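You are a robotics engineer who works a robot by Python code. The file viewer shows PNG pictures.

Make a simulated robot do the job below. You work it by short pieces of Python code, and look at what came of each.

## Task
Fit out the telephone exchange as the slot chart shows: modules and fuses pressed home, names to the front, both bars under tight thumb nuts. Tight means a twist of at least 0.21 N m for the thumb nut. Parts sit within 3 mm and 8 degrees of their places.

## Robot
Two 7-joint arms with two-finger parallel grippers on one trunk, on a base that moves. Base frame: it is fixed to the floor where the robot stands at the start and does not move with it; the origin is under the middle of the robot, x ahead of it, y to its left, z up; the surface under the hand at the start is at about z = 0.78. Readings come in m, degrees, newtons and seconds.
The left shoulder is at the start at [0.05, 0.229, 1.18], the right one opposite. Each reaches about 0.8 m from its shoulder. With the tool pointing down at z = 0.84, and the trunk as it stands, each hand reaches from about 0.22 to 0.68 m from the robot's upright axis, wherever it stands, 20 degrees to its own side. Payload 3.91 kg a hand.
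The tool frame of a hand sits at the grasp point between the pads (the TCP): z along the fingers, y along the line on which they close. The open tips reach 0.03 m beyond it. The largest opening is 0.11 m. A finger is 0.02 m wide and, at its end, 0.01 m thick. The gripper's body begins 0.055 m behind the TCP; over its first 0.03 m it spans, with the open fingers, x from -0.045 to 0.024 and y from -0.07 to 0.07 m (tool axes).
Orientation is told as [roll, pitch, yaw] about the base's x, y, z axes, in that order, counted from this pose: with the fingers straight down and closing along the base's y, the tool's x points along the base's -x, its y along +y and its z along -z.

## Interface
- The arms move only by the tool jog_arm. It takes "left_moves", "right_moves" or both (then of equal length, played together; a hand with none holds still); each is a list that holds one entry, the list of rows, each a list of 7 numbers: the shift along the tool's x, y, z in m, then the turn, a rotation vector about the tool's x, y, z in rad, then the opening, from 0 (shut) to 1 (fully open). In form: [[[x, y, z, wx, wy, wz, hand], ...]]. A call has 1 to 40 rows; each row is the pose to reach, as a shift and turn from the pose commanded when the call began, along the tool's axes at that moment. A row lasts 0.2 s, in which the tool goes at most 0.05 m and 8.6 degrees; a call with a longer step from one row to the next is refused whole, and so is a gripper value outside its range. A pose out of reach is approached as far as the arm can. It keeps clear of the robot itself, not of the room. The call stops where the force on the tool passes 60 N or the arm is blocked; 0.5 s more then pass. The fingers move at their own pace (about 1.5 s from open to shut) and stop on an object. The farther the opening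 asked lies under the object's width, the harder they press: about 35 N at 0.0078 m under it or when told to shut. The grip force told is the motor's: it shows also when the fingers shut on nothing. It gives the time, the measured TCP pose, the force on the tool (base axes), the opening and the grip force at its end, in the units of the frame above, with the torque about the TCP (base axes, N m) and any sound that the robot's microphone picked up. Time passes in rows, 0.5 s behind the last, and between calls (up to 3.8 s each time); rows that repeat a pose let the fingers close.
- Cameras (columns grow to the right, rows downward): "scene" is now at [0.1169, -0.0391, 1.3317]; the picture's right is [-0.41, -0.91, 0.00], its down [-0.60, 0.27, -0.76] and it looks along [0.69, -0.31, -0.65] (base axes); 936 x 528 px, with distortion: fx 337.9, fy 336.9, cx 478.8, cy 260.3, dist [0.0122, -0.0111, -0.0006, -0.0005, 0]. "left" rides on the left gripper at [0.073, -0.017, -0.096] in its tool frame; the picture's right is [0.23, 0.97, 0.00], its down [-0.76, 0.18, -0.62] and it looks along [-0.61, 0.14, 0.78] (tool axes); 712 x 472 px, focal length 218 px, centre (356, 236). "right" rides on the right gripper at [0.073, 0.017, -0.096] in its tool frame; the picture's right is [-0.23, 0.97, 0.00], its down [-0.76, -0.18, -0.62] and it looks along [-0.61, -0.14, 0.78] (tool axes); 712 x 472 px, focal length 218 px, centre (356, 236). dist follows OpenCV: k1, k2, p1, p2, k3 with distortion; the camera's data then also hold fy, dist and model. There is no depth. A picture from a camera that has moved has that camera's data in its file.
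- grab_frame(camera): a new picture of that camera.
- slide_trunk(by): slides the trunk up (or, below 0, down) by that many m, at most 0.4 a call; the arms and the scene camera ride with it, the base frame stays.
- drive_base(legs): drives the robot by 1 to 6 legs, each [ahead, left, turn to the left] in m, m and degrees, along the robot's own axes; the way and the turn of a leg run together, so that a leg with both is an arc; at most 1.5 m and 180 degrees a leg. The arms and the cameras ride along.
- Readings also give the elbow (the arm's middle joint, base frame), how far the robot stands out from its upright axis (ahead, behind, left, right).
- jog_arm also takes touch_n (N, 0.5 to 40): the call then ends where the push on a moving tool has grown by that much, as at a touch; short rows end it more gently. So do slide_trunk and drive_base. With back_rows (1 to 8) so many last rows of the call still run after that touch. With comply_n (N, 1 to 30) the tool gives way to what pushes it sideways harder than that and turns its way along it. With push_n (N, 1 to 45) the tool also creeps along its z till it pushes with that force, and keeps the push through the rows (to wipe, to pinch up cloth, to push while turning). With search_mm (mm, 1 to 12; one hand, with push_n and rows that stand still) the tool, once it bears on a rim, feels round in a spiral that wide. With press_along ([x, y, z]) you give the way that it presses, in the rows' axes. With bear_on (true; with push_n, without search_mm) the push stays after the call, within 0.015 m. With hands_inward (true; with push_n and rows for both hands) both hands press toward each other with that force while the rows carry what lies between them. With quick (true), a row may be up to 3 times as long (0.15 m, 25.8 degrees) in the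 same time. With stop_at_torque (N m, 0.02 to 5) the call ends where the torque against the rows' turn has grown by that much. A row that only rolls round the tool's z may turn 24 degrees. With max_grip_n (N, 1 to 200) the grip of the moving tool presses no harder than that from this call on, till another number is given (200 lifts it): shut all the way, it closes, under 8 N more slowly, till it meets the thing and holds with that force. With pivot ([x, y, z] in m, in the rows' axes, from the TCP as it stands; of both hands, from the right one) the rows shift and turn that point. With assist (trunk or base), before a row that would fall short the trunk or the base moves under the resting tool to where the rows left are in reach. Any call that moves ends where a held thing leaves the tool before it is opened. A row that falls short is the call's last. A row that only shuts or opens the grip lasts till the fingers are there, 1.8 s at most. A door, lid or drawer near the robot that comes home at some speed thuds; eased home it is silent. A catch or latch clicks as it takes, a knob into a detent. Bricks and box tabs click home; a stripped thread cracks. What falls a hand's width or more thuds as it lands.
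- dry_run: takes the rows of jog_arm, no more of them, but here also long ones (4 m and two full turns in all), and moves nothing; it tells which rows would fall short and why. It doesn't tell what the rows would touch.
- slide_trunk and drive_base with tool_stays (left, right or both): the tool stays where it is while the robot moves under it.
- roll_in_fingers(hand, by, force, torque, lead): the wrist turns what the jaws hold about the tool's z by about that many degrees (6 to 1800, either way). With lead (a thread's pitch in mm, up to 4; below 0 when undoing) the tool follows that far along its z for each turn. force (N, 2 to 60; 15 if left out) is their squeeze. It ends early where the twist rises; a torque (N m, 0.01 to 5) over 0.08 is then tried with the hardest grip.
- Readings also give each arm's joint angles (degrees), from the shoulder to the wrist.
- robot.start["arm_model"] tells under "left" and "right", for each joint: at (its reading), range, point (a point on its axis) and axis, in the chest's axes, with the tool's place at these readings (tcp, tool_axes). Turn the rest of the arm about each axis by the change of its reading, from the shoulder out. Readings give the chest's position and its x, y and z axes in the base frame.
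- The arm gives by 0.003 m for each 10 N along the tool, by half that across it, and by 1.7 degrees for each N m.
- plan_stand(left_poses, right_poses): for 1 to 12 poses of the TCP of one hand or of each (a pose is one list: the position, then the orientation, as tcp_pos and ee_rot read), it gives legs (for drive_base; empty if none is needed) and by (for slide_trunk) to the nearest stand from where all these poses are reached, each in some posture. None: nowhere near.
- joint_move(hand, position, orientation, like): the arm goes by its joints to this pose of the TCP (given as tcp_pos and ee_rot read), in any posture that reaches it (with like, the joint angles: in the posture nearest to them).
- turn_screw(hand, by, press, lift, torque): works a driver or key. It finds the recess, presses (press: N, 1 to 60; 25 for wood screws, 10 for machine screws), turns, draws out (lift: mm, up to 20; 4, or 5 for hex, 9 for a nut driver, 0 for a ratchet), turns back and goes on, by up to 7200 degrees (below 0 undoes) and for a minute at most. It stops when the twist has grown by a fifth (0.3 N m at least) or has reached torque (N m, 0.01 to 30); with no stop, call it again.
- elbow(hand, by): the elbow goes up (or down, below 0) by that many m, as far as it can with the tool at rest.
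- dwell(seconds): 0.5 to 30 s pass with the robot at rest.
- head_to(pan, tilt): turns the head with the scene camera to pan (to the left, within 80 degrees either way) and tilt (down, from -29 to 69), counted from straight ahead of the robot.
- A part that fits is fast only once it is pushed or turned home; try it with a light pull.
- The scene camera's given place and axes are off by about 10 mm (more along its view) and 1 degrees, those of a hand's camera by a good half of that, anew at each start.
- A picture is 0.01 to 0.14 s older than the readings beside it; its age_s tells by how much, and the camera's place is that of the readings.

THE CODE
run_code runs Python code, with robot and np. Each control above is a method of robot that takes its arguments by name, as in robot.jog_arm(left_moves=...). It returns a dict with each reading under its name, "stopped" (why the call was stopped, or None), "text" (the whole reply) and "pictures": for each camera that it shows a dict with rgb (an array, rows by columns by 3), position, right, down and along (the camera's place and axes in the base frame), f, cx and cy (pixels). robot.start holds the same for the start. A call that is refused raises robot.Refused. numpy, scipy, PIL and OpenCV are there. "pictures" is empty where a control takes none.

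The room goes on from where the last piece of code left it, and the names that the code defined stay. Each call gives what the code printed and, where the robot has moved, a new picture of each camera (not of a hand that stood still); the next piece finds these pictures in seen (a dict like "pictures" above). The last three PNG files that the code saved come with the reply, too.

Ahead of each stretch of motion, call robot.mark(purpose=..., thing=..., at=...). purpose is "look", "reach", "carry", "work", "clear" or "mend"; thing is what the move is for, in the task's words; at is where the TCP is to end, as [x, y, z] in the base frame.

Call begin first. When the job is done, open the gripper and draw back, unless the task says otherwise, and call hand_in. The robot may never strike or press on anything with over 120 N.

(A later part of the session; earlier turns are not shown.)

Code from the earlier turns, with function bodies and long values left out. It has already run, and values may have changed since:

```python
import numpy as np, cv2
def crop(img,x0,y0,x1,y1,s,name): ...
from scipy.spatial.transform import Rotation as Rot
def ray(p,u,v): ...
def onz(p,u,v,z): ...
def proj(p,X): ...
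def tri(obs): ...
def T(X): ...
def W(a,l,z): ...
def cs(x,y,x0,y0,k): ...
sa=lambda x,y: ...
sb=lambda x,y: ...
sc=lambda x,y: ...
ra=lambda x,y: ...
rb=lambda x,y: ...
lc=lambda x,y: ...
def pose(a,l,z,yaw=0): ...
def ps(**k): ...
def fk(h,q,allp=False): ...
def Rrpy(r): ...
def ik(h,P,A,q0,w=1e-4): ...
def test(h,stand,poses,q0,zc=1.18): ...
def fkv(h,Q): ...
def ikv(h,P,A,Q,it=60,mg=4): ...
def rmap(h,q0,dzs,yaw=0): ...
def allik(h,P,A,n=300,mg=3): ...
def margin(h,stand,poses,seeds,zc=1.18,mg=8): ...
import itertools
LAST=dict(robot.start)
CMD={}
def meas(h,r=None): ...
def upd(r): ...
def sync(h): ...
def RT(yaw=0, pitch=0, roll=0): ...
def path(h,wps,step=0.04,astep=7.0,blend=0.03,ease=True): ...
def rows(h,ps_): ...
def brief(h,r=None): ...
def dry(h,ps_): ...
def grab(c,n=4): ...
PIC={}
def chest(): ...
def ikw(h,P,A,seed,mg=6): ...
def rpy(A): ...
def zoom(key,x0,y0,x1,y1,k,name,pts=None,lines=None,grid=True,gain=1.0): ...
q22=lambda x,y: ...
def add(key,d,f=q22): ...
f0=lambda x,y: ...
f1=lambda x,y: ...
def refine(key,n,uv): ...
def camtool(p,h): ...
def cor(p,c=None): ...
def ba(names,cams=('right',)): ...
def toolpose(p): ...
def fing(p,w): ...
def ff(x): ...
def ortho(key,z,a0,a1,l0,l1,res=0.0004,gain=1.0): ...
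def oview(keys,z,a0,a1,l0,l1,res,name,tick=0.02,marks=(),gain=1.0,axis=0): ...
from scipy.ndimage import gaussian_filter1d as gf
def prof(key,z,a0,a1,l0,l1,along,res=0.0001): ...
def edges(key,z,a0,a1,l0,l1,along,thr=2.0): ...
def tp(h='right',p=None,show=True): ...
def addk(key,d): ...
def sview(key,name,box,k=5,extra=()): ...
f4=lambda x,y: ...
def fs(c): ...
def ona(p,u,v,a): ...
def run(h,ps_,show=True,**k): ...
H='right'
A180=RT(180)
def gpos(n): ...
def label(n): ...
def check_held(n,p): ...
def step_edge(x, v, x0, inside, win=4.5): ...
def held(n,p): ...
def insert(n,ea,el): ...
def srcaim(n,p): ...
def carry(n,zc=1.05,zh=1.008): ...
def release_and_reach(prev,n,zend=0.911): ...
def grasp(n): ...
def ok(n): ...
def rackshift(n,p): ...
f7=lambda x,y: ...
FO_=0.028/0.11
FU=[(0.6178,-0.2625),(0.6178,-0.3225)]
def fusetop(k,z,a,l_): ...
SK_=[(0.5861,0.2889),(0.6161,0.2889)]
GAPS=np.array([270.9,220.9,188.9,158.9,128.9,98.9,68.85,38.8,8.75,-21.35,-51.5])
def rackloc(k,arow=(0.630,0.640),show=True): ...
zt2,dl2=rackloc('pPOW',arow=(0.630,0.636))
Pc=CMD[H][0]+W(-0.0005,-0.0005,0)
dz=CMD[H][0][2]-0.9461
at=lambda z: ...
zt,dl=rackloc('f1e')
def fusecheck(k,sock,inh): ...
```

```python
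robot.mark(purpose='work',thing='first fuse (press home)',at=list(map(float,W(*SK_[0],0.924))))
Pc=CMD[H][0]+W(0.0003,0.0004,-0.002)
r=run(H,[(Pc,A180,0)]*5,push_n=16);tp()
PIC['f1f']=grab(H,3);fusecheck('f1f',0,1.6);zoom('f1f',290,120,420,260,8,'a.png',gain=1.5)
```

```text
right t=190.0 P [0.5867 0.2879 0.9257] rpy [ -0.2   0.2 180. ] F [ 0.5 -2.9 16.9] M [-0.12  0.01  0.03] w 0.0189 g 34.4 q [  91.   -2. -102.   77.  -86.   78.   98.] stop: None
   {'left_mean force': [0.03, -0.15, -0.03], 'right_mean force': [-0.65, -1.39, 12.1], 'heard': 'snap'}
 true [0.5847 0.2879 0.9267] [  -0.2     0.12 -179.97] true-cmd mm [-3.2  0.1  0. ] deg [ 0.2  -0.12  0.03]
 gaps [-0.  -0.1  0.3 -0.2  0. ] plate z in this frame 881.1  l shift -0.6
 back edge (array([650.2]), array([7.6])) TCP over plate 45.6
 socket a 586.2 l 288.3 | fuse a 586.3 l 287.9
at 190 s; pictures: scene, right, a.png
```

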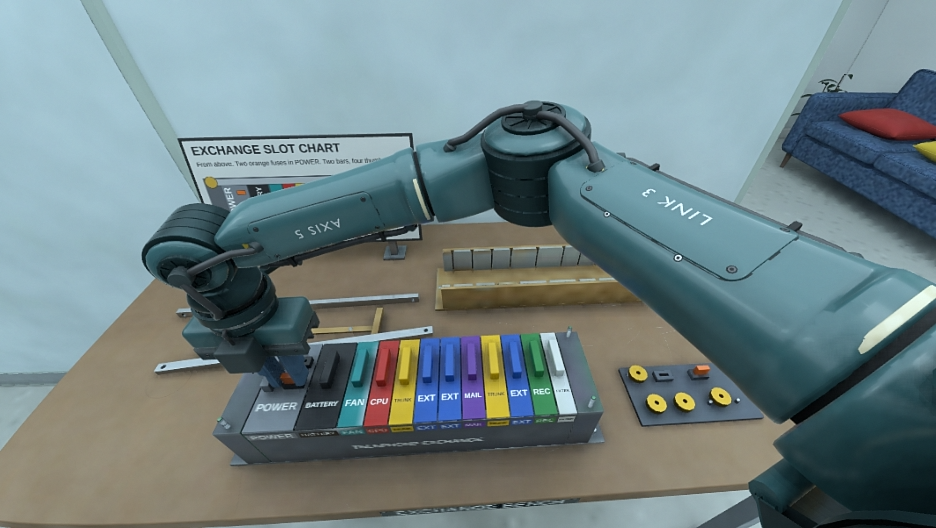

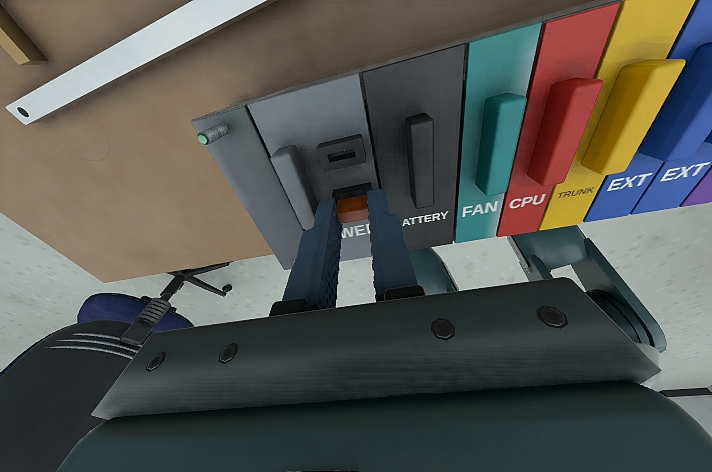

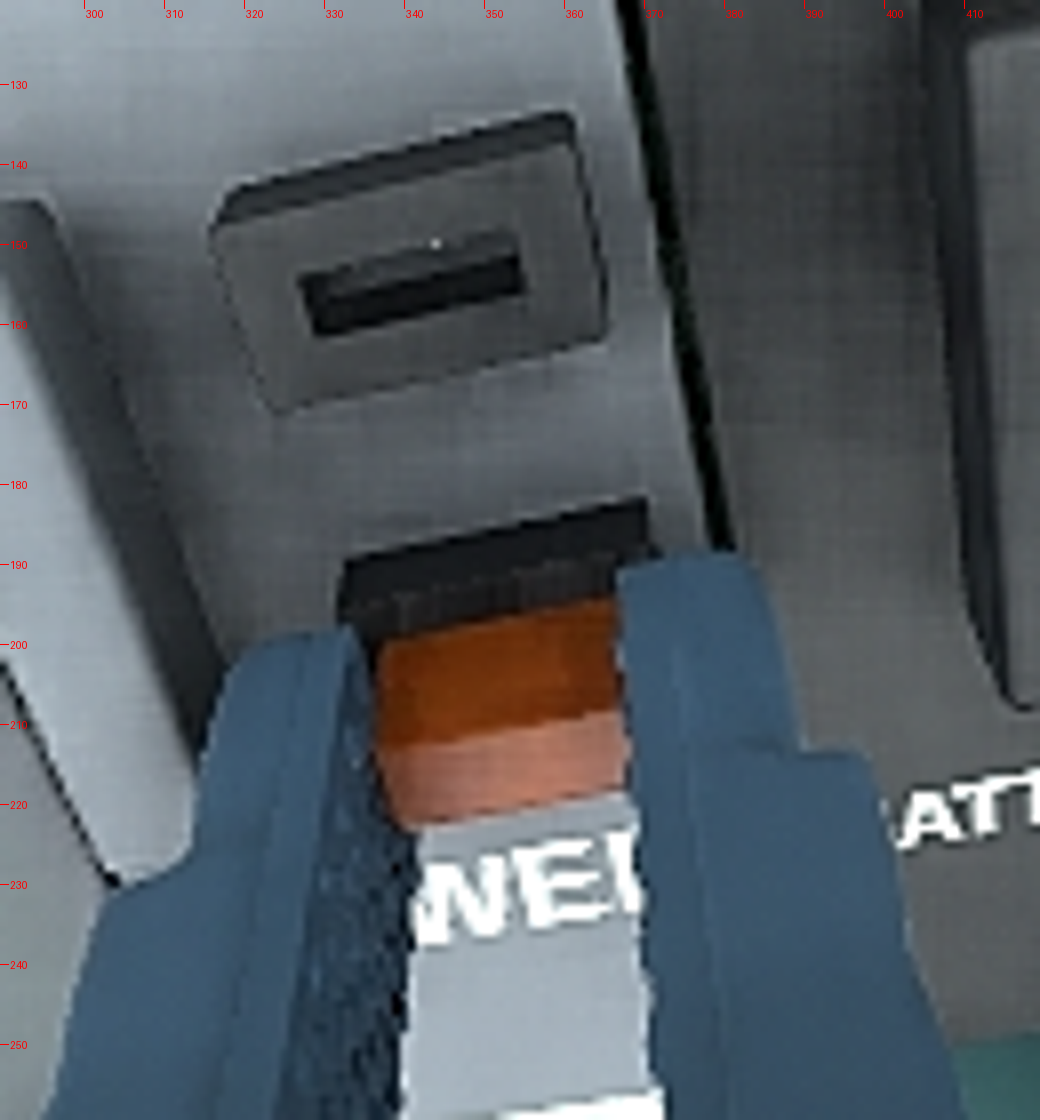

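```python
CMD[H][0][2]-=16.9*0.00039
Pc=CMD[H][0].copy();t=T(Pc);g3=0.0232/0.11
robot.mark(purpose='clear',thing='first fuse',at=list(map(float,W(t[0],t[1],0.97))))
r=run(H,[(Pc,A180,g3)])
Ph=W(0.6205,FU[1][1]+0.0003,0.838)
pl=path(H,[(W(t[0],t[1],0.98),A180,g3),(W(0.61,-0.12,0.975),A180,FO_),(W(0.62,-0.318,0.92),A180,FO_),(Ph+[0,0,0.015],A180,FO_),(Ph,A180,FO_)],blend=[0.025,0.08,0.04,0.005],step=0.045)
pl=pl[:-1]+[((pl[-2][0]+2*pl[-1][0])/3,A180,FO_),pl[-1]]
d=robot.dry_run(right_moves=[rows(H,pl)]);assert 'every row' in d['text'],d['text']
robot.mark(purpose='reach',thing='second fuse',at=list(map(float,W(*FU[1],0.829))))
r=run(H,pl);tp()
PIC['f2']=grab(H,3)
for z in(0.808,0.811):print(z,fusetop('f2',z,0.616,-0.3215))
oview(['f2'],0.809,0.55,0.65,-0.39,-0.19,0.00013,'a.png',tick=0.01)
PIC['sf2']=grab('scene',4);zoom('sf2',250,330,330,410,10,'b.png',gain=1.5)
```

```text
right t=191.4 P [0.5869 0.288  0.9257] rpy [  0.   -0.4 179.9] F [-0.5 -0.1  0.4] M [-0.01 -0.01 -0.04] w 0.023 g 0.0 q [  91.   -2. -102.   77.  -86.   79.   98.] stop: None
   {'left_mean force': [-0.3, -0.23, -0.05], 'right_mean force': [-0.36, -0.44, -0.37]}
right t=195.9 P [ 0.6192 -0.3204  0.8362] rpy [   0.1    0.  -179.9] F [0.3 0.3 1.4] M [-0.01 -0.03  0.03] w 0.0278 g 0.1 q [  94.  104. -121.  113. -102.   66.   31.] stop: None
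 true [ 0.6175 -0.3208  0.8364] [   0.16    0.11 -179.9 ] true-cmd mm [-3.   1.4 -1.6] deg [-0.16 -0.11  0.1 ]
0.808 (array([-306.4, -309.6, -329.4]), array([630.2, 625.9, 617.1, 609.8]))
0.811 (array([-307.2, -311.3, -329.7]), array([631.6, 627.5, 619. , 611.8]))
at 196 s; pictures: scene, right, a.png, b.png
```

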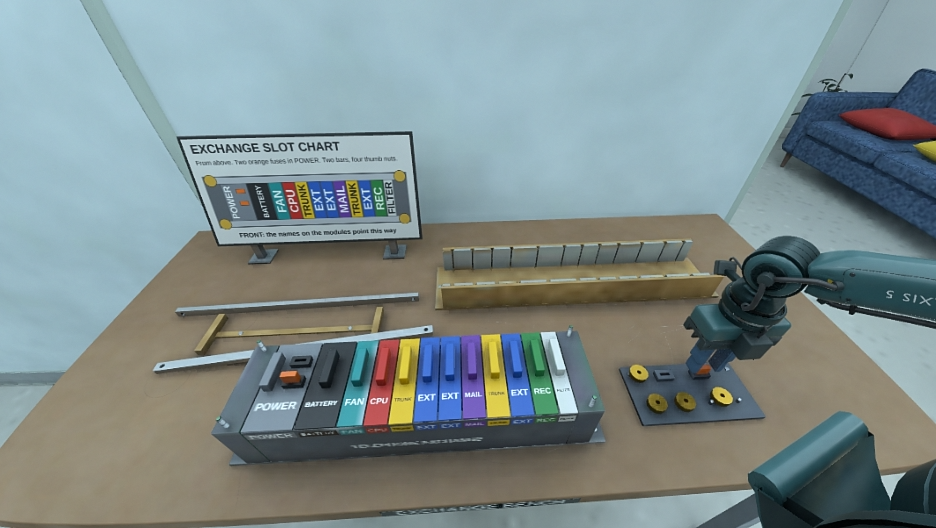

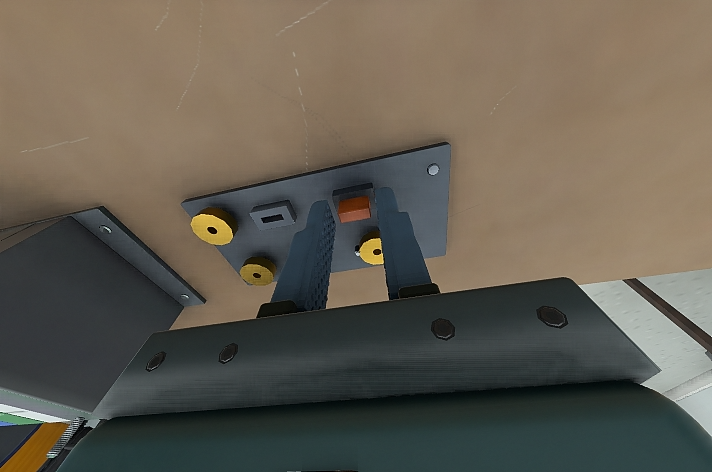

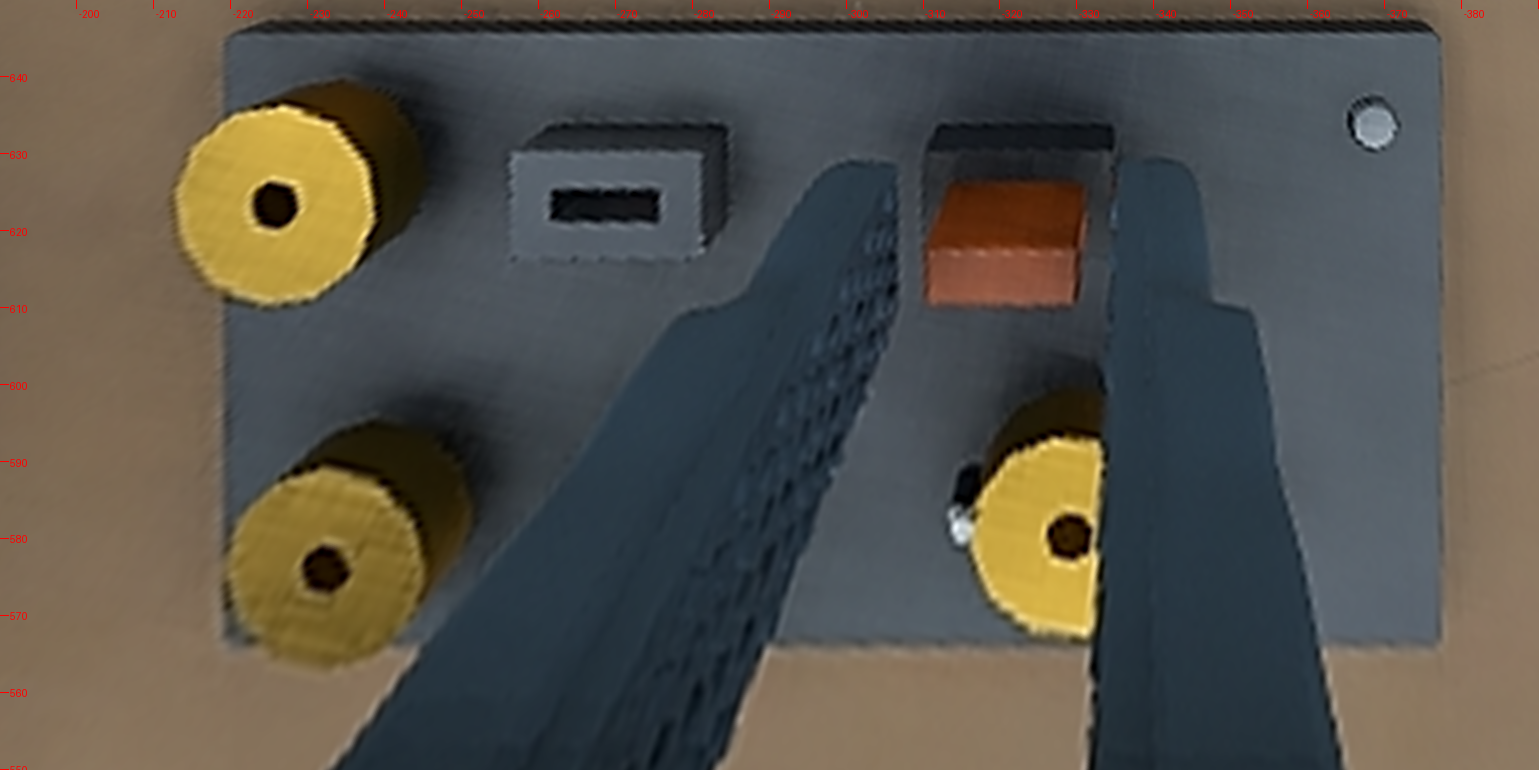

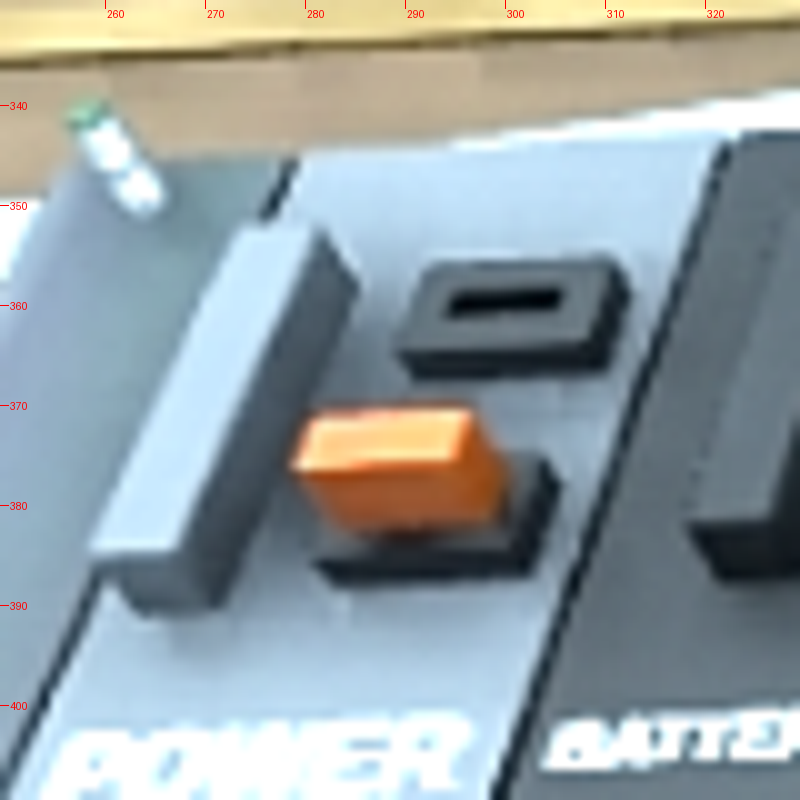

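```python
Pc=CMD[H][0]+W(-0.0018,0.0003,-0.0068)
r=run(H,[(Pc,A180,FO_),(Pc,A180,FO_*0.85),(Pc,A180,0),(Pc,A180,0)]);tp();assert 0.017<r['right_width']<0.022
PIC['f2c']=grab(H,3)
t=T(Pc)
Ph=W(SK_[1][0]+0.002,SK_[1][1]-0.001,0.946)
pl=path(H,[(W(t[0],t[1],0.89),A180,0),(W(0.62,-0.23,0.975),A180,0),(W(0.62,0.277,0.98),A180,0),(Ph,A180,0)],blend=[0.03,0.06,0.02],step=0.042)
pl=[(Pc+[0,0,0.008],A180,0)]+pl
d=robot.dry_run(right_moves=[rows(H,pl)]);assert 'every row' in d['text'],d['text']
robot.mark(purpose='carry',thing='second fuse',at=list(map(float,W(*SK_[1],0.926))))
r=run(H,pl);tp()
PIC['f2d']=grab(H,4)
def inhand(k,dz):
    t=T(tp(p=PIC[k],show=False)[0]);return np.round(edges(k,t[2]-dz,t[0]-0.012,t[0]+0.02,t[1]-0.004,t[1]+0.004,'a',1.5)[0]-t[0]*1000,1)
for k in('f1c','f1d','f2c','f2d'):print(k,inhand(k,0.0188))
for k in('f1c','f2c'):
    t=T(tp(p=PIC[k],show=False)[0]);z=t[2]-0.044;print(k,edges(k,z,0.630,0.634,-0.395,-0.195,'l',2.5)[0][[0,-1]],np.round(edges(k,z,0.63,0.66,-0.30,-0.28,'a',2.5)[0]-t[0]*1000,1))
fusecheck('f2d',1,0);zoom('f2d',290,120,420,260,8,'a.png',gain=1.5)
```

```text
right t=197.1 P [ 0.617  -0.3207  0.829 ] rpy [   0.1   -0.  -179.8] F [ 0.1 -0.3  1. ] M [0.   0.02 0.  ] w 0.019 g 35.1 q [  94.  104. -122.  113. -103.   64.   32.] stop: None
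   {'left_mean force': [0.08, -0.2, -0.12], 'right_mean force': [0.02, 0.03, 0.06]}
 true [ 0.617  -0.3209  0.8294] [   0.08    0.09 -179.78] true-cmd mm [-1.7  1.  -1.8] deg [-0.08 -0.09  0.22]
right t=201.5 P [0.6155 0.2893 0.9417] rpy [   0.1   -0.  -179.8] F [ 0.3 -0.6 -0.5] M [-0.01  0.01  0.04] w 0.019 g 35.4 q [  92.   -1. -100.   72.  -85.   81.   93.] stop: None
 true [0.615  0.2882 0.9416] [   0.2     0.13 -179.87] true-cmd mm [-3.1  0.3 -4.4] deg [-0.2  -0.13  0.13]
f1c [19.4 16.6 13.7  5.3 -1.6]
f1d [17.9 15.3 14.   5.6 -1.6]
f2c [12.6  4.1 -2.9]
f2d [ 17.2  14.3  12.9   4.1  -2.9 -10.5]
f1c [-386.1 -386.1] [24.5 22.5]
Traceback (most recent call last):
  File "code64", line 16, in <module>
    t=T(tp(p=PIC[k],show=False)[0]);z=t[2]-0.044;print(k,edges(k,z,0.630,0.634,-0.395,-0.195,'l',2.5)[0][[0,-1]],np.round(edges(k,z,0.63,0.66,-0.30,-0.28,'a',2.5)[0]-t[0]*1000,1))
                                                         ~~~~~~~~~~~~~~~~~~~~~~~~~~~~~~~~~~~~~~~~~~~~~~~^^^^^^^^
IndexError: index 0 is out of bounds for axis 0 with size 0
at 202 s; pictures: scene, right
```

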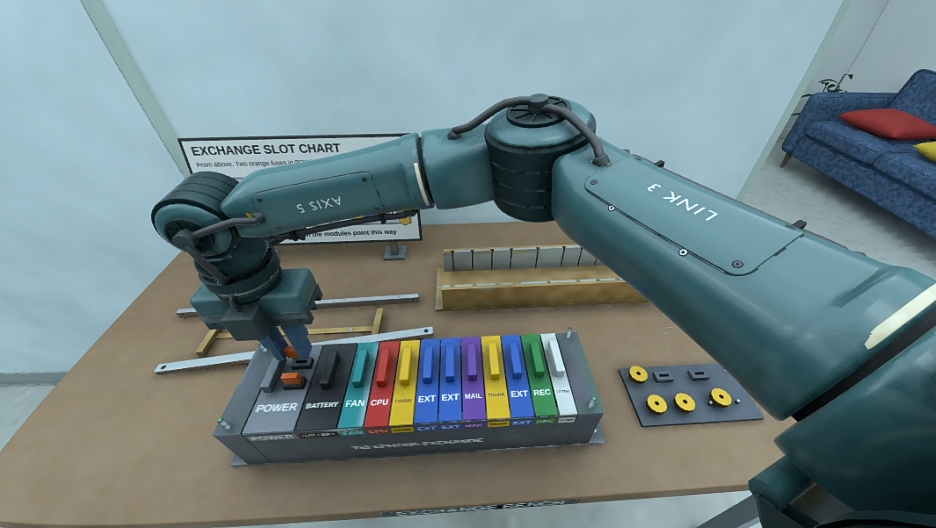

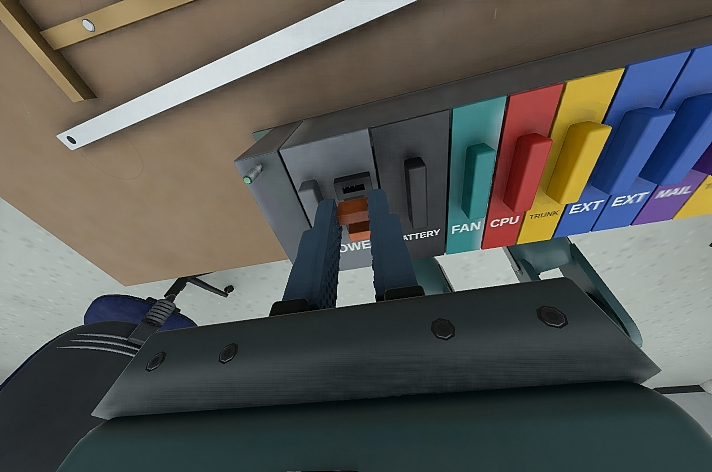

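```python
print(edges('f2d',0.880,0.64,0.67,0.28,0.30,'a',1.5))
ea,el,h=fusecheck('f2d',1,0.2)
assert abs(ea)<0.005 and abs(el)<0.004
Pc=CMD[H][0]+W(ea,el+0.0005,0);dz=CMD[H][0][2]-h;at=lambda z:np.r_[Pc[:2],z+dz]
r=run(H,[(at(z),A180,0) for z in(0.058,0.055,0.052,0.049,0.046,0.044)],touch_n=4);tp()
PIC['f2e']=grab(H,3);fusecheck('f2e',1,0.2);zoom('f2e',290,120,420,260,8,'a.png',gain=1.5)
```

```text
(array([665.3, 651.5]), array([4.1, 6.8]))
 gaps [-0.2  0.2  0.3 -0.1 -0.  -0.1] plate z in this frame 880.1  l shift -0.2
 back edge (array([651.5]), array([6.8])) TCP over plate 61.5
 socket a 617.5 l 288.7 | fuse a 615.2 l 288.2
right t=203.3 P [0.6181 0.2899 0.931 ] rpy [   0.1   -0.  -179.8] F [-1.2 -1.5  0.2] M [-0.03  0.03  0.  ] w 0.019 g 35.2 q [  91.   -2. -101.   71.  -86.   80.   92.] stop: stopped in row 6 (right hand): the force on the tool changed by as much as was asked; the commanded pose now lies on the row's line, as far along as the tool got
   {'stopped in row 6 (right hand)': "the force on the tool changed by as much as was asked; the commanded pose now lies on the row's line, as far along as the tool got"}
 true [0.6168 0.2899 0.9321] [   0.19    0.07 -179.79] true-cmd mm [-3.5  1.   0. ] deg [-0.19 -0.07  0.21]
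 gaps [-0.1  0.1  0.3 -0.2  0.  -0. ] plate z in this frame 880.7  l shift 0.1
 back edge (array([651.2]), array([5.4])) TCP over plate 51.4
 socket a 617.2 l 289.0 | fuse a 617.0 l 289.9
at 203 s; pictures: scene, right, a.png
```

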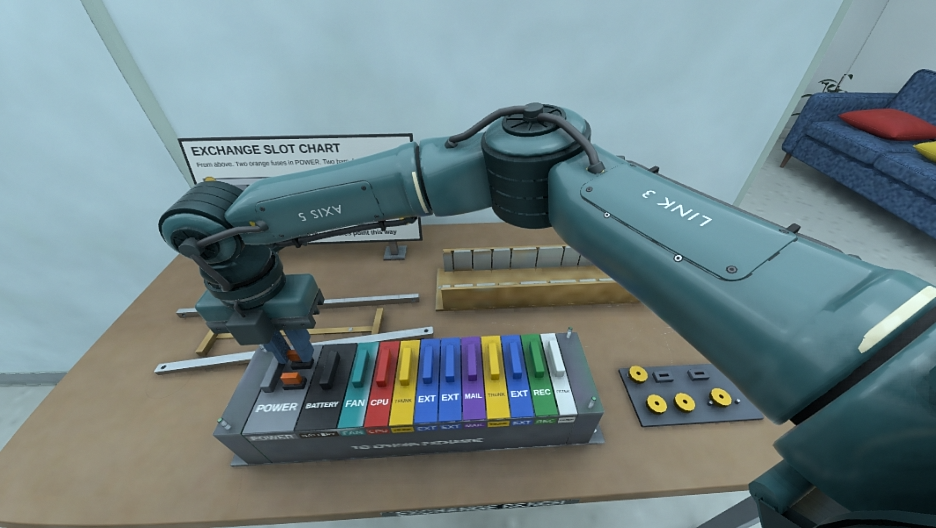

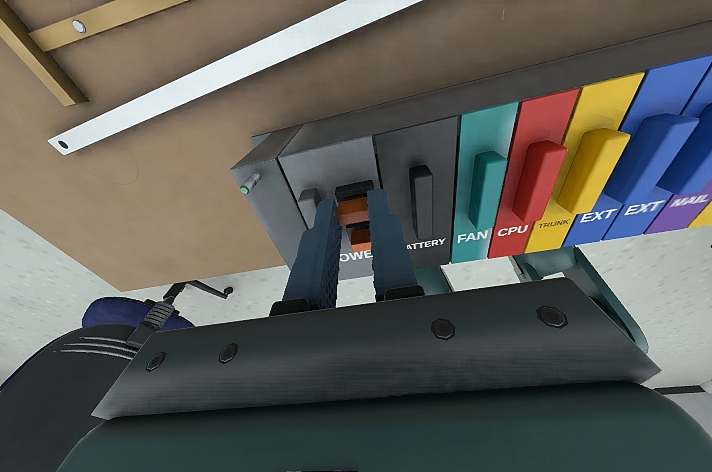

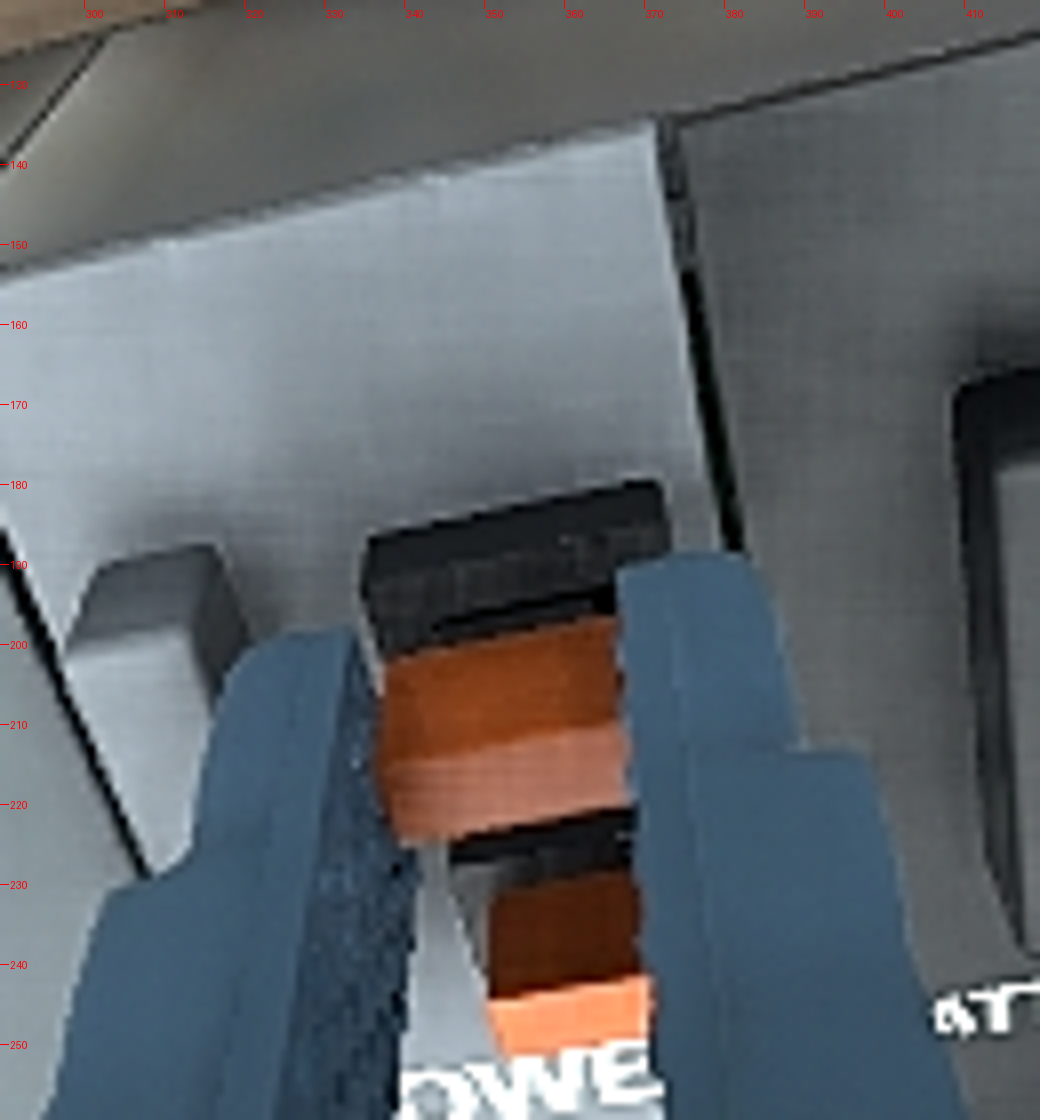

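```python
robot.mark(purpose='work',thing='second fuse (press home)',at=list(map(float,W(*SK_[1],0.926))))
Pc=CMD[H][0]+W(0.0,-0.0009,-0.002)
r=run(H,[(Pc,A180,0)]*6,push_n=16);tp()
PIC['f2f']=grab(H,3);fusecheck('f2f',1,0.2);zoom('f2f',290,120,420,260,8,'a.png',gain=1.5)
oview(['r1','r2','r3'],0.792,0.65,0.87,0.10,0.64,0.00035,'b.png')
```

```text
right t=204.7 P [0.618  0.2905 0.9234] rpy [   0.     0.1 -179.8] F [-0.8 -2.2 13.6] M [-0.1   0.04  0.  ] w 0.019 g 34.9 q [  90.   -2. -101.   71.  -86.   80.   92.] stop: None
   {'left_mean force': [-0.29, -0.12, 0.02], 'right_mean force': [-1.98, -1.15, 10.65], 'heard': 'snap'}
 true [0.6162 0.2889 0.9244] [   0.09    0.26 -179.76] true-cmd mm [-4.2  1.   0. ] deg [-0.09 -0.26  0.24]
 gaps [-0.2  0.2  0.2 -0.2 -0. ] plate z in this frame 880.6  l shift -0.2
 back edge (array([650.7]), array([5.6])) TCP over plate 43.8
 socket a 616.7 l 288.7 | fuse a 616.4 l 288.9
at 205 s; pictures: scene, right, a.png, b.png
```

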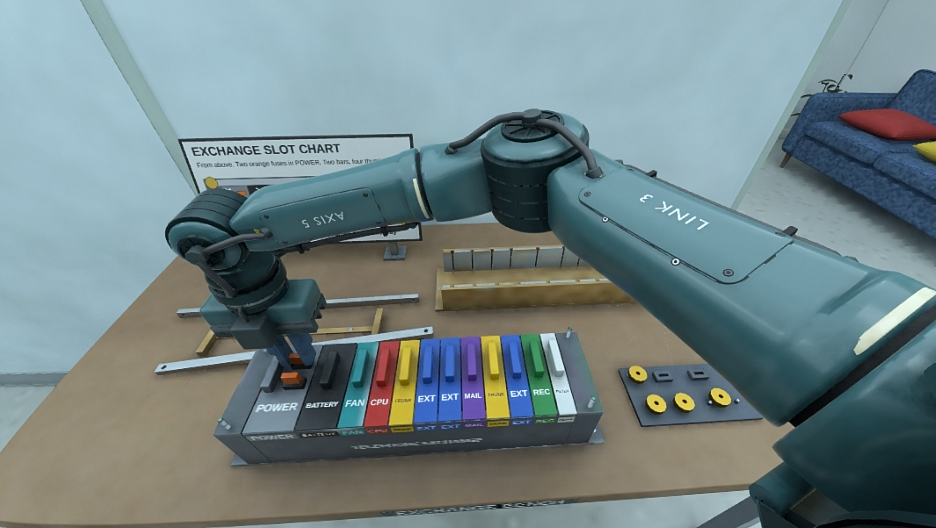

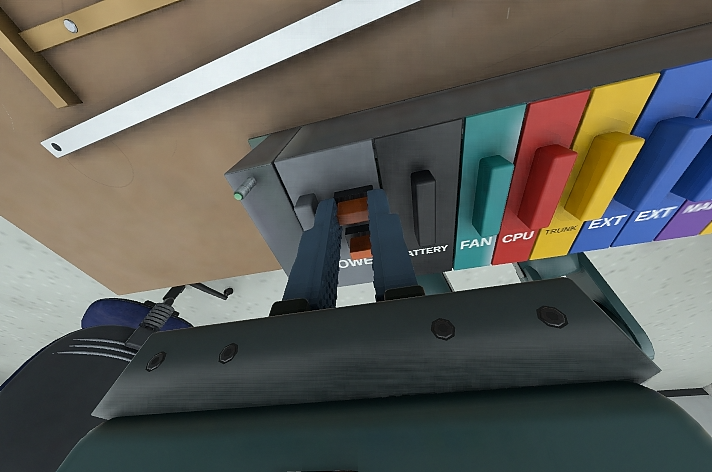

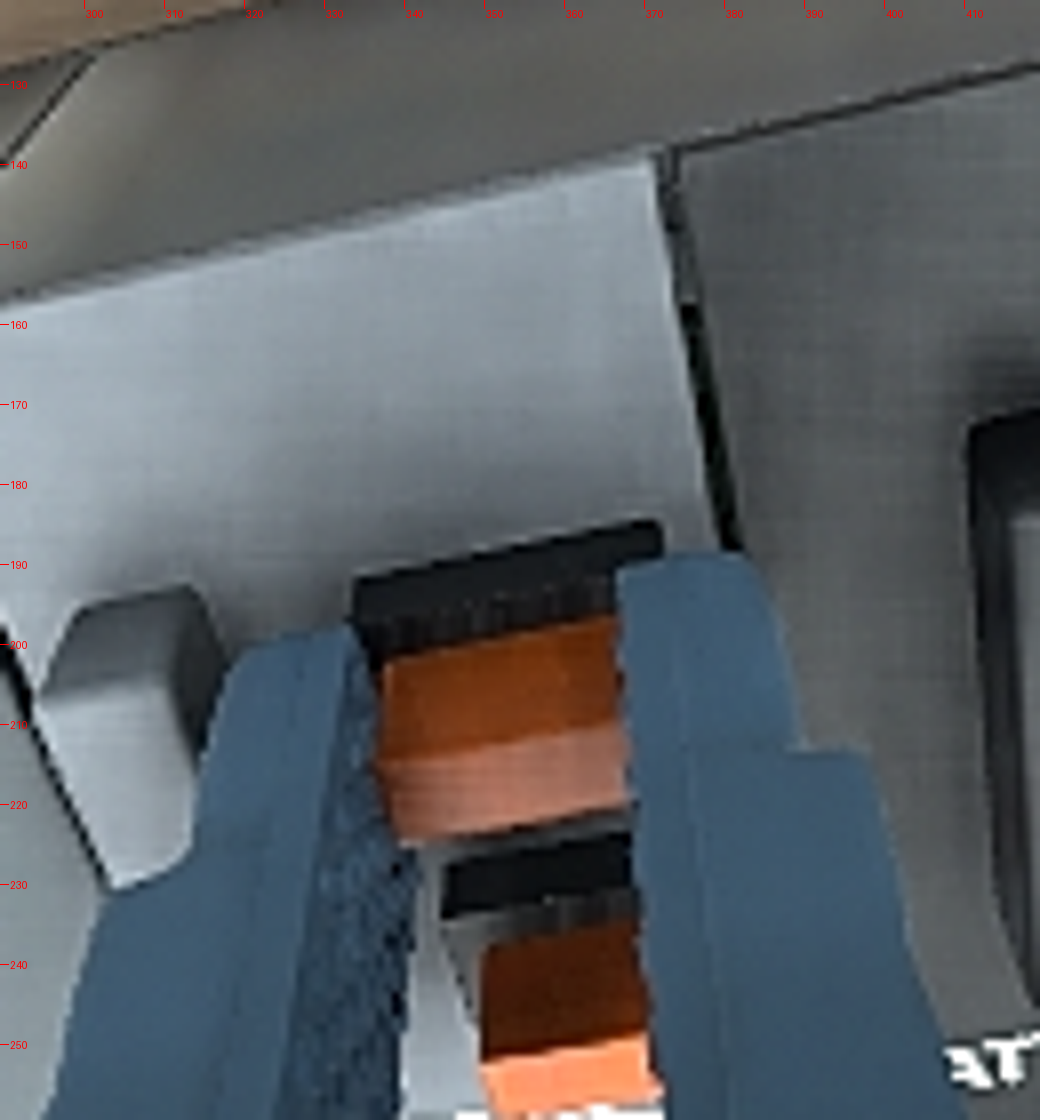

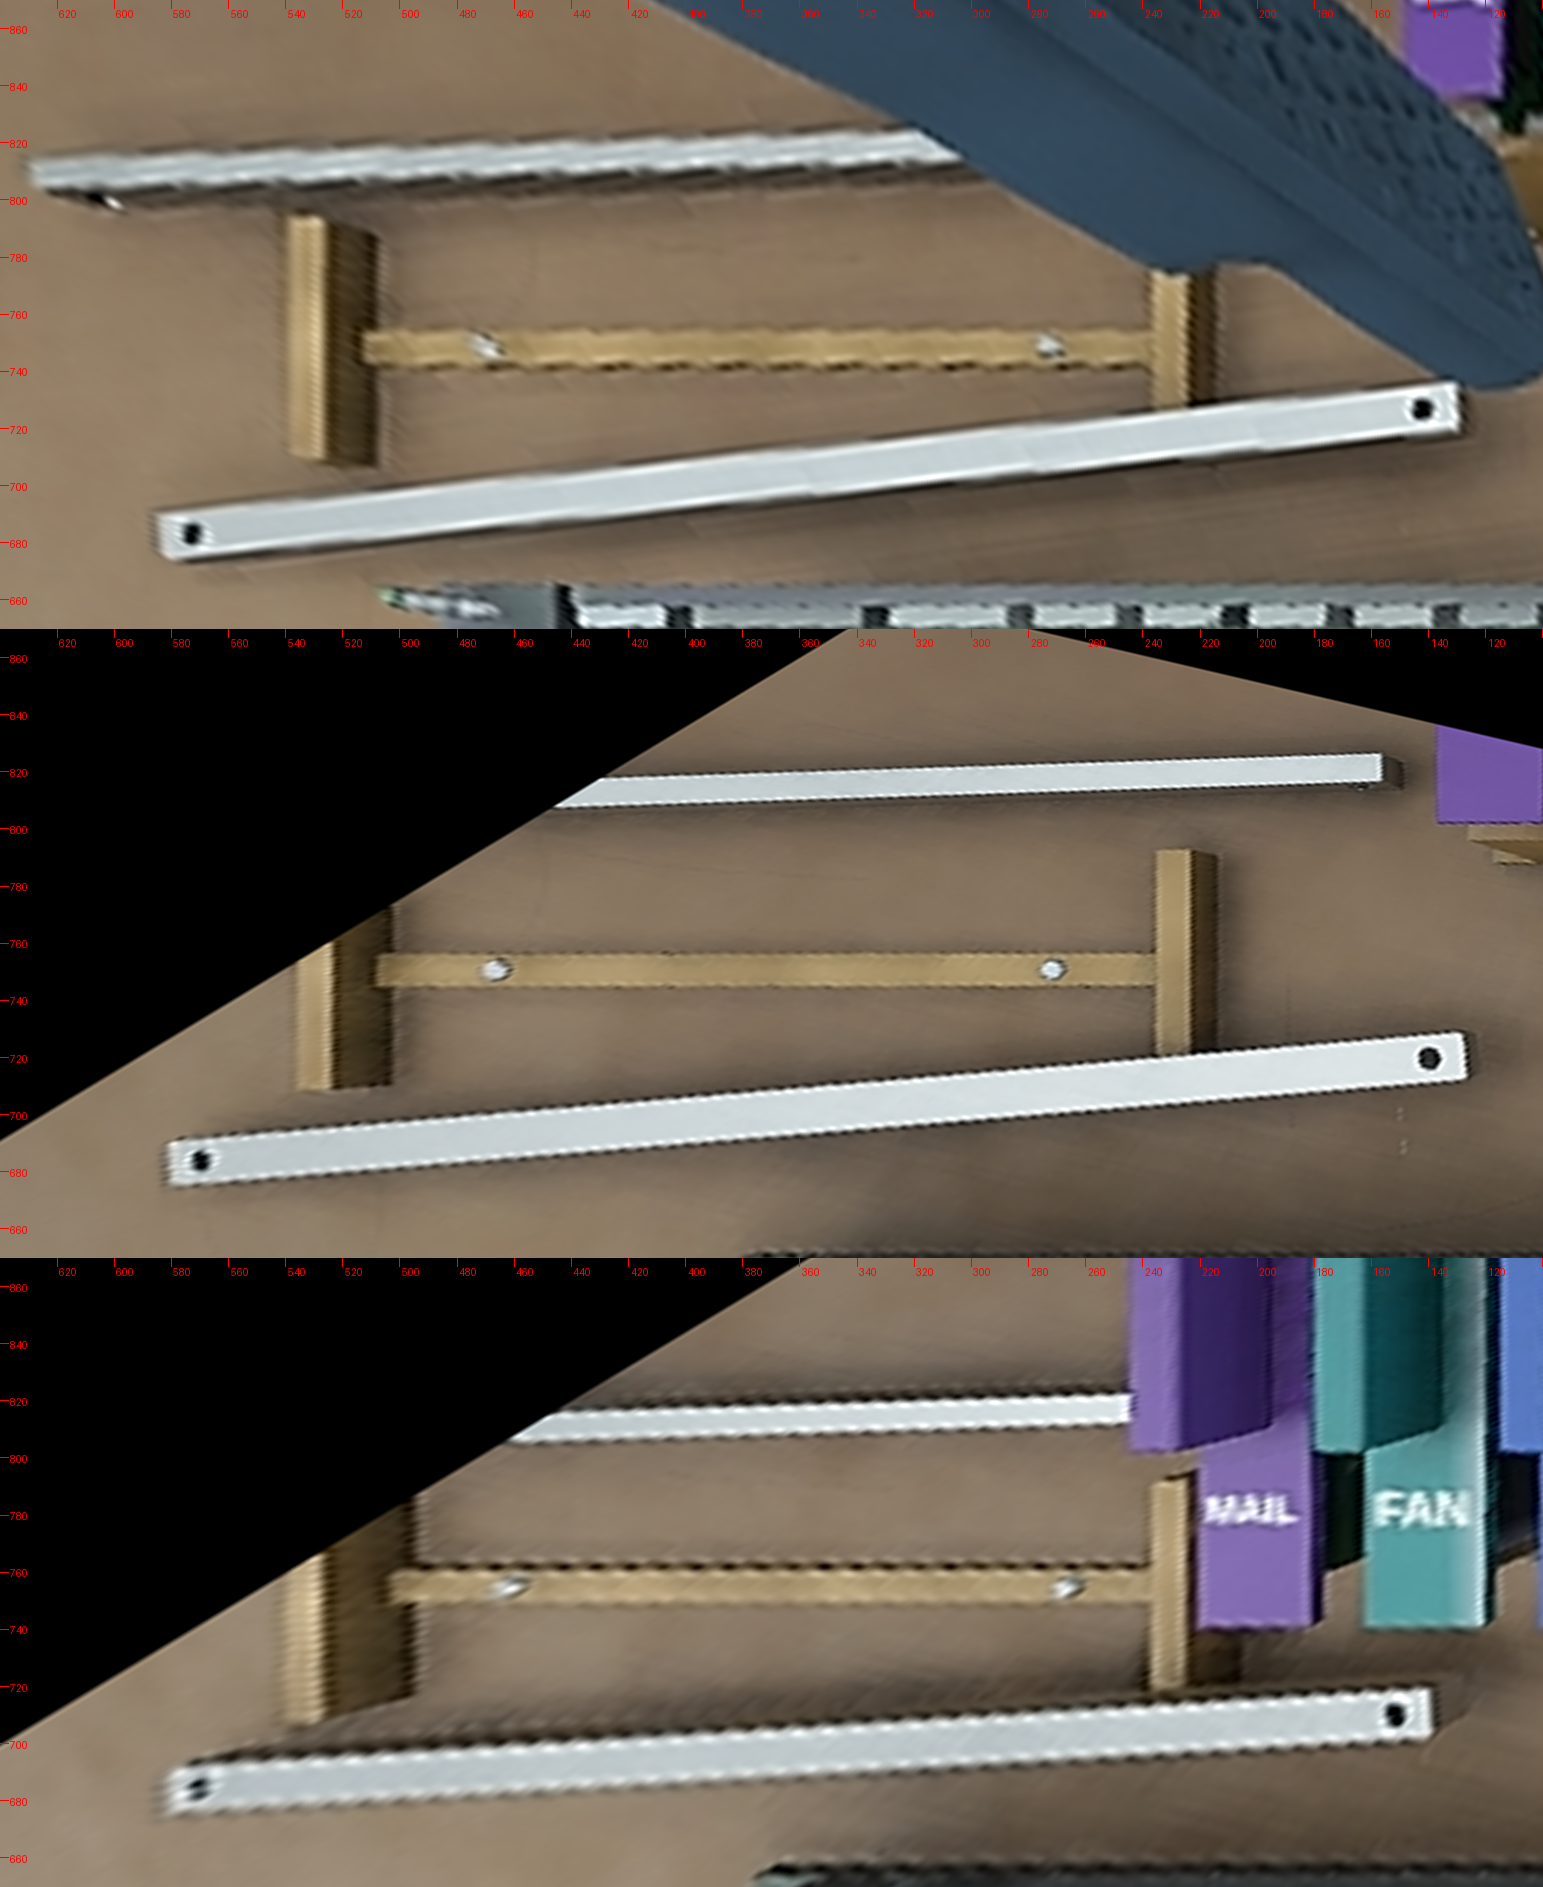

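```python
PL=[(.693,.45,.818,95),(.828,.384,.812,92),(.828,.384,.95,92),(.64,.2255,.914,90),(.64,.2255,.97,90),(.532,.129,.914,90),(.532,.129,.97,90),(.62,-.218,.82,150),(.57,-.226,.82,150),(.57,-.226,.97,150),(.532,.351,.925,180),(.64,.351,.925,180)]
PRr=[(.6,-.2,1.0,180),(.57,-.27,.82,180),(.575,-.33,.82,180),(.532,-.093,.925,180),(.64,-.093,.925,180)]
cands=list(itertools.product((1.13,1.18,1.23),(0.16,0.19,0.22),(-25,-18,-10,-3),(-0.07,-0.03,0.01,0.06)))
def batch(h,PP,seed,mg):
    P=[];A=[]
    for zc,a0,hd,l0 in cands:
        Rb=Rot.from_euler('z',hd,degrees=True).as_matrix()
        P+=[Rb.T@np.array([a-a0,l_-l0,z-zc]) for a,l_,z,y in PP];A+=[Rb.T@Rrpy([0,0,y]) for a,l_,z,y in PP]
    Q,e=ikv(h,np.array(P),np.array(A),np.tile(np.array(seed,float),(len(P),1)),mg=mg,it=45)
    return Q.reshape(len(cands),-1,7),(e<1e-3).reshape(len(cands),-1)
QL,okL=batch('left',PL,[95,35,-100,90,-80,80,0],8);QR,okR=batch('right',PRr,[95,45,-105,100,-85,75,40],8)
sc=okL.sum(1)+okR.sum(1)+np.minimum(QL[:,:,3].min(1)-20,144-np.maximum(QL[:,:,3].max(1),QR[:,:,3].max(1))+10)/100
for i in np.argsort(-sc)[:8]:
    print(cands[i],''.join('#' if k else '.' for k in okL[i]),''.join('#' if k else '.' for k in okR[i]),np.round(QL[i,:,3]),np.round(QL[i,:,1]),np.round(QL[i,:,6]),np.round(QR[i,:,3]))
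# gripper body size from the hand picture
p=cor(PIC['r3']);P_,A_=toolpose(PIC['r3'])
for uv in[(155,333),(570,278)]:
    o,d=ray(p,*uv);o=A_.T@(o-P_);d=A_.T@d;print('body corner',o+d*(0.024-o[0])/d[0])
for uv in[(92,416),(661,370)]:
    o,d=ray(p,*uv);o=A_.T@(o-P_);d=A_.T@d;print('body corner',o+d*(0.024-o[0])/d[0])
```

```text
(1.13, 0.16, -18, 0.01) ############ ##### [ 80.  38.  47. 115. 115. 135. 135.  54.  63.  68. 131. 109.] [ 85.  53.  58.  76.  76.  65.  65.  -7.  -8.  -5. 111.  92.] [-73. -86. -82. -33. -33.  -2.  -3.  49.  60.  60.  38.  35.] [ 88.  92.  88. 102.  71.]
(1.18, 0.16, -18, 0.01) ############ ##### [ 75.  27.  46. 113. 115. 134. 136.  47.  58.  68. 130. 108.] [ 80.  46.  57.  74.  76.  63.  65. -10. -10.  -6. 110.  91.] [-74. -92. -82. -33. -33.  -0.  -2.  47.  57.  61.  39.  35.] [ 89.  88.  83. 100.  70.]
(1.23, 0.19, -18, 0.01) ######.##### ##### [ 77.  36.  57. 117. 120. 135. 136.  47.  57.  73. 131. 111.] [ 80.  50.  63.  75.  78.  61.  61. -11. -12.  -6. 111.  93.] [-73. -88. -77. -28. -29.   7.   4.  50.  61.  66.  42.  38.] [ 97.  89.  85. 105.  76.]
(1.23, 0.16, -25, 0.06) #######.#### ##### [ 80.  38.  59. 115. 119. 131. 136.  27.  41.  60. 134. 113.] [ 84.  54.  67.  75.  78.  59.  62. -15. -14.  -7. 112.  95.] [-66. -83. -73. -23. -24.  11.   9.  40.  53.  61.  50.  44.] [80. 71. 63. 94. 60.]
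(1.23, 0.16, -25, 0.01) ######.##### ##### [ 72.  26.  52. 115. 119. 135. 136.  52.  61.  76. 129. 108.] [ 85.  53.  69.  84.  87.  71.  72.  -1.  -2.   4. 119. 101.] [-78. -95. -81. -31. -33.   3.  -1.  51.  62.  67.  37.  34.] [80. 73. 68. 91. 56.]
(1.18, 0.19, -10, -0.03) ######.##### ##### [ 71.  15.  41. 113. 115. 135. 136.  57.  66.  76. 127. 105.] [ 74.  36.  50.  70.  72.  61.  62. -12. -12.  -8. 105.  85.] [ -79. -100.  -87.  -37.  -37.   -5.   -7.   50.   61.   63.   33.   30.] [104. 104. 101. 111.  85.]
(1.13, 0.16, -10, -0.03) #.########## ##### [ 67.  10.  10. 107. 107. 131. 131.  54.  65.  70. 123. 100.] [ 72.  33.  34.  68.  68.  61.  62. -11. -11.  -8. 100.  81.] [ -81. -102. -102.  -41.  -41.  -11.  -12.   46.   56.   57.   33.   28.] [ 96. 101.  99. 105.  77.]
(1.23, 0.16, -18, 0.01) #.########## ##### [ 68.  10.  43. 110. 113. 130. 134.  36.  50.  67. 126. 105.] [ 75.  37.  55.  72.  74.  61.  63. -14. -12.  -6. 106.  88.] [ -77. -100.  -84.  -32.  -33.    1.   -1.   42.   54.   61.   41.   36.] [88. 82. 77. 98. 66.]
body corner [ 0.024  -0.0523 -0.0565]
body corner [ 0.024   0.0548 -0.056 ]
body corner [ 0.024  -0.0529 -0.0751]
body corner [ 0.024   0.0549 -0.0743]
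at 205 s; pictures: none, as the robot has not moved
```

```python
def pad(a,n): return list(a)+[a[-1]]*(n-len(a))
def run2(pl,pr,**k):
    n=max(len(pl),len(pr));pl,pr=pad(pl,n),pad(pr,n)
    d=robot.dry_run(left_moves=[rows('left',pl)],right_moves=[rows('right',pr)]);assert 'every row' in d['text'],d['text']
    r=upd(robot.jog_arm(left_moves=[rows('left',pl)],right_moves=[rows('right',pr)],**k));assert not r['stopped'],r['stopped']
    CMD['left']=list(pl[-1]);CMD['right']=list(pr[-1]);brief('left');brief('right');return r
def Rz(d): return Rot.from_euler('z',d,degrees=True).as_matrix()
b0=np.array(LAST['robot x, y, heading']);Pn=W(0.172,0.01,0);hn=-20.3-18
def now(P,A):  # where a pose of the new stand lies before the drive
    Rm=Rz(b0[2]-hn);return Rm@(P-Pn)+[b0[0],b0[1],0],Rm@A
sync('left')
CMD[H][0][2]-=13.6*0.00039
Pc=CMD[H][0].copy();t=T(Pc)
robot.mark(purpose='clear',thing='second fuse',at=list(map(float,W(t[0],t[1],0.97))))
r=run(H,[(Pc,A180,g3)])
PR_,AR_=now(W(0.60,-0.20,1.0),RT(180));PL_,AL_=now(W(0.695,0.45,0.97),RT(95))
print(T(PR_),T(PL_))
pr=path('right',[(W(t[0],t[1],0.995),A180,g3),(PR_,AR_,0.04/0.11)],blend=0.03,step=0.022,astep=4)
pl=path('left',[(PL_,AL_,0.032/0.11)],astep=8,step=0.04)
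robot.mark(purpose='reach',thing='first bar',at=list(map(float,W(0.695,0.45,0.97))))
r=run2(pl,pr)
PIC['l1']=grab('left',3)
D=Rz(-b0[2])@(Pn-[b0[0],b0[1],0]);tn=hn-b0[2];way=Rz(-tn/2)@D/np.sinc(np.radians(tn/2)/np.pi)
r=upd(robot.drive_base(legs=[[float(way[0]),float(way[1]),float(tn)]]));b1=np.array(r['robot x, y, heading']);print(r['stopped'],b1,T(np.r_[b1[:2],0]))
for h in('left','right'):
    Rm=Rz(b1[2]-b0[2]);CMD[h][0]=Rm@(CMD[h][0]-[b0[0],b0[1],0])+[b1[0],b1[1],0];CMD[h][1]=Rm@CMD[h][1];brief(h)
r=upd(robot.head_to(pan=36,tilt=48));print(r['head pan, tilt'])
tp('right')
PIC['l2']=grab('left',4);PIC['r20']=grab('right',3);PIC['s20']=grab('scene',5)
```

```text
right t=206.2 P [0.6182 0.2905 0.9235] rpy [   0.1   -0.  -179.8] F [ 0.3 -0.5 -0.8] M [ 0.05 -0.    0.02] w 0.0225 g 0.1 q [  90.   -2. -101.   71.  -86.   80.   92.] stop: None
   {'left_mean force': [0.23, 0.07, -0.06], 'right_mean force': [-0.17, 0.38, -0.49]}
[0.6691 0.1588 1.    ] [0.3428 0.7289 0.97  ]
left t=210.0 P [0.3439 0.7306 0.9704] rpy [  0.1  -0.2 133.2] F [-0.5 -0.8  0. ] M [ 0.   -0.01 -0.04] w 0.0323 g 0.0 q [ 65.  91. -68.  87. -90.  88. -71.] stop: None
right t=210.0 P [0.6682 0.16   0.9988] rpy [   0.1   -0.1 -142.1] F [-0.2 -0.2 -0.3] M [ 0.02 -0.06 -0.02] w 0.0393 g 0.1 q [ 97.  24. -96.  92. -84.  87.  50.] stop: None
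None [  0.1649  -0.0539 -39.1   ] [0.1734 0.0067 0.    ]
left t=212.3 P [0.7019 0.4445 0.97  ] rpy [ 0.1 -0.1 94.4] F [ 0.1  0.8 -0.5] M [-0.03  0.02  0.01] w 0.0323 g 0.1 q [ 65.  91. -68.  87. -90.  88. -71.] stop: None
right t=212.3 P [ 0.5978 -0.2017  0.9987] rpy [  0.1  -0.2 179.1] F [-0.2  0.5  0.5] M [-0.02  0.02  0.02] w 0.0393 g 0.0 q [ 97.  24. -96.  92. -84.  87.  50.] stop: None
[36.0, 48.0]
 true [ 0.5956 -0.2033  0.9982] [  0.17  -0.12 178.96] true-cmd mm [-2.7  6.  -1.8] deg [-0.16  0.12 -0.24]
at 214 s; pictures: scene, right, left
```

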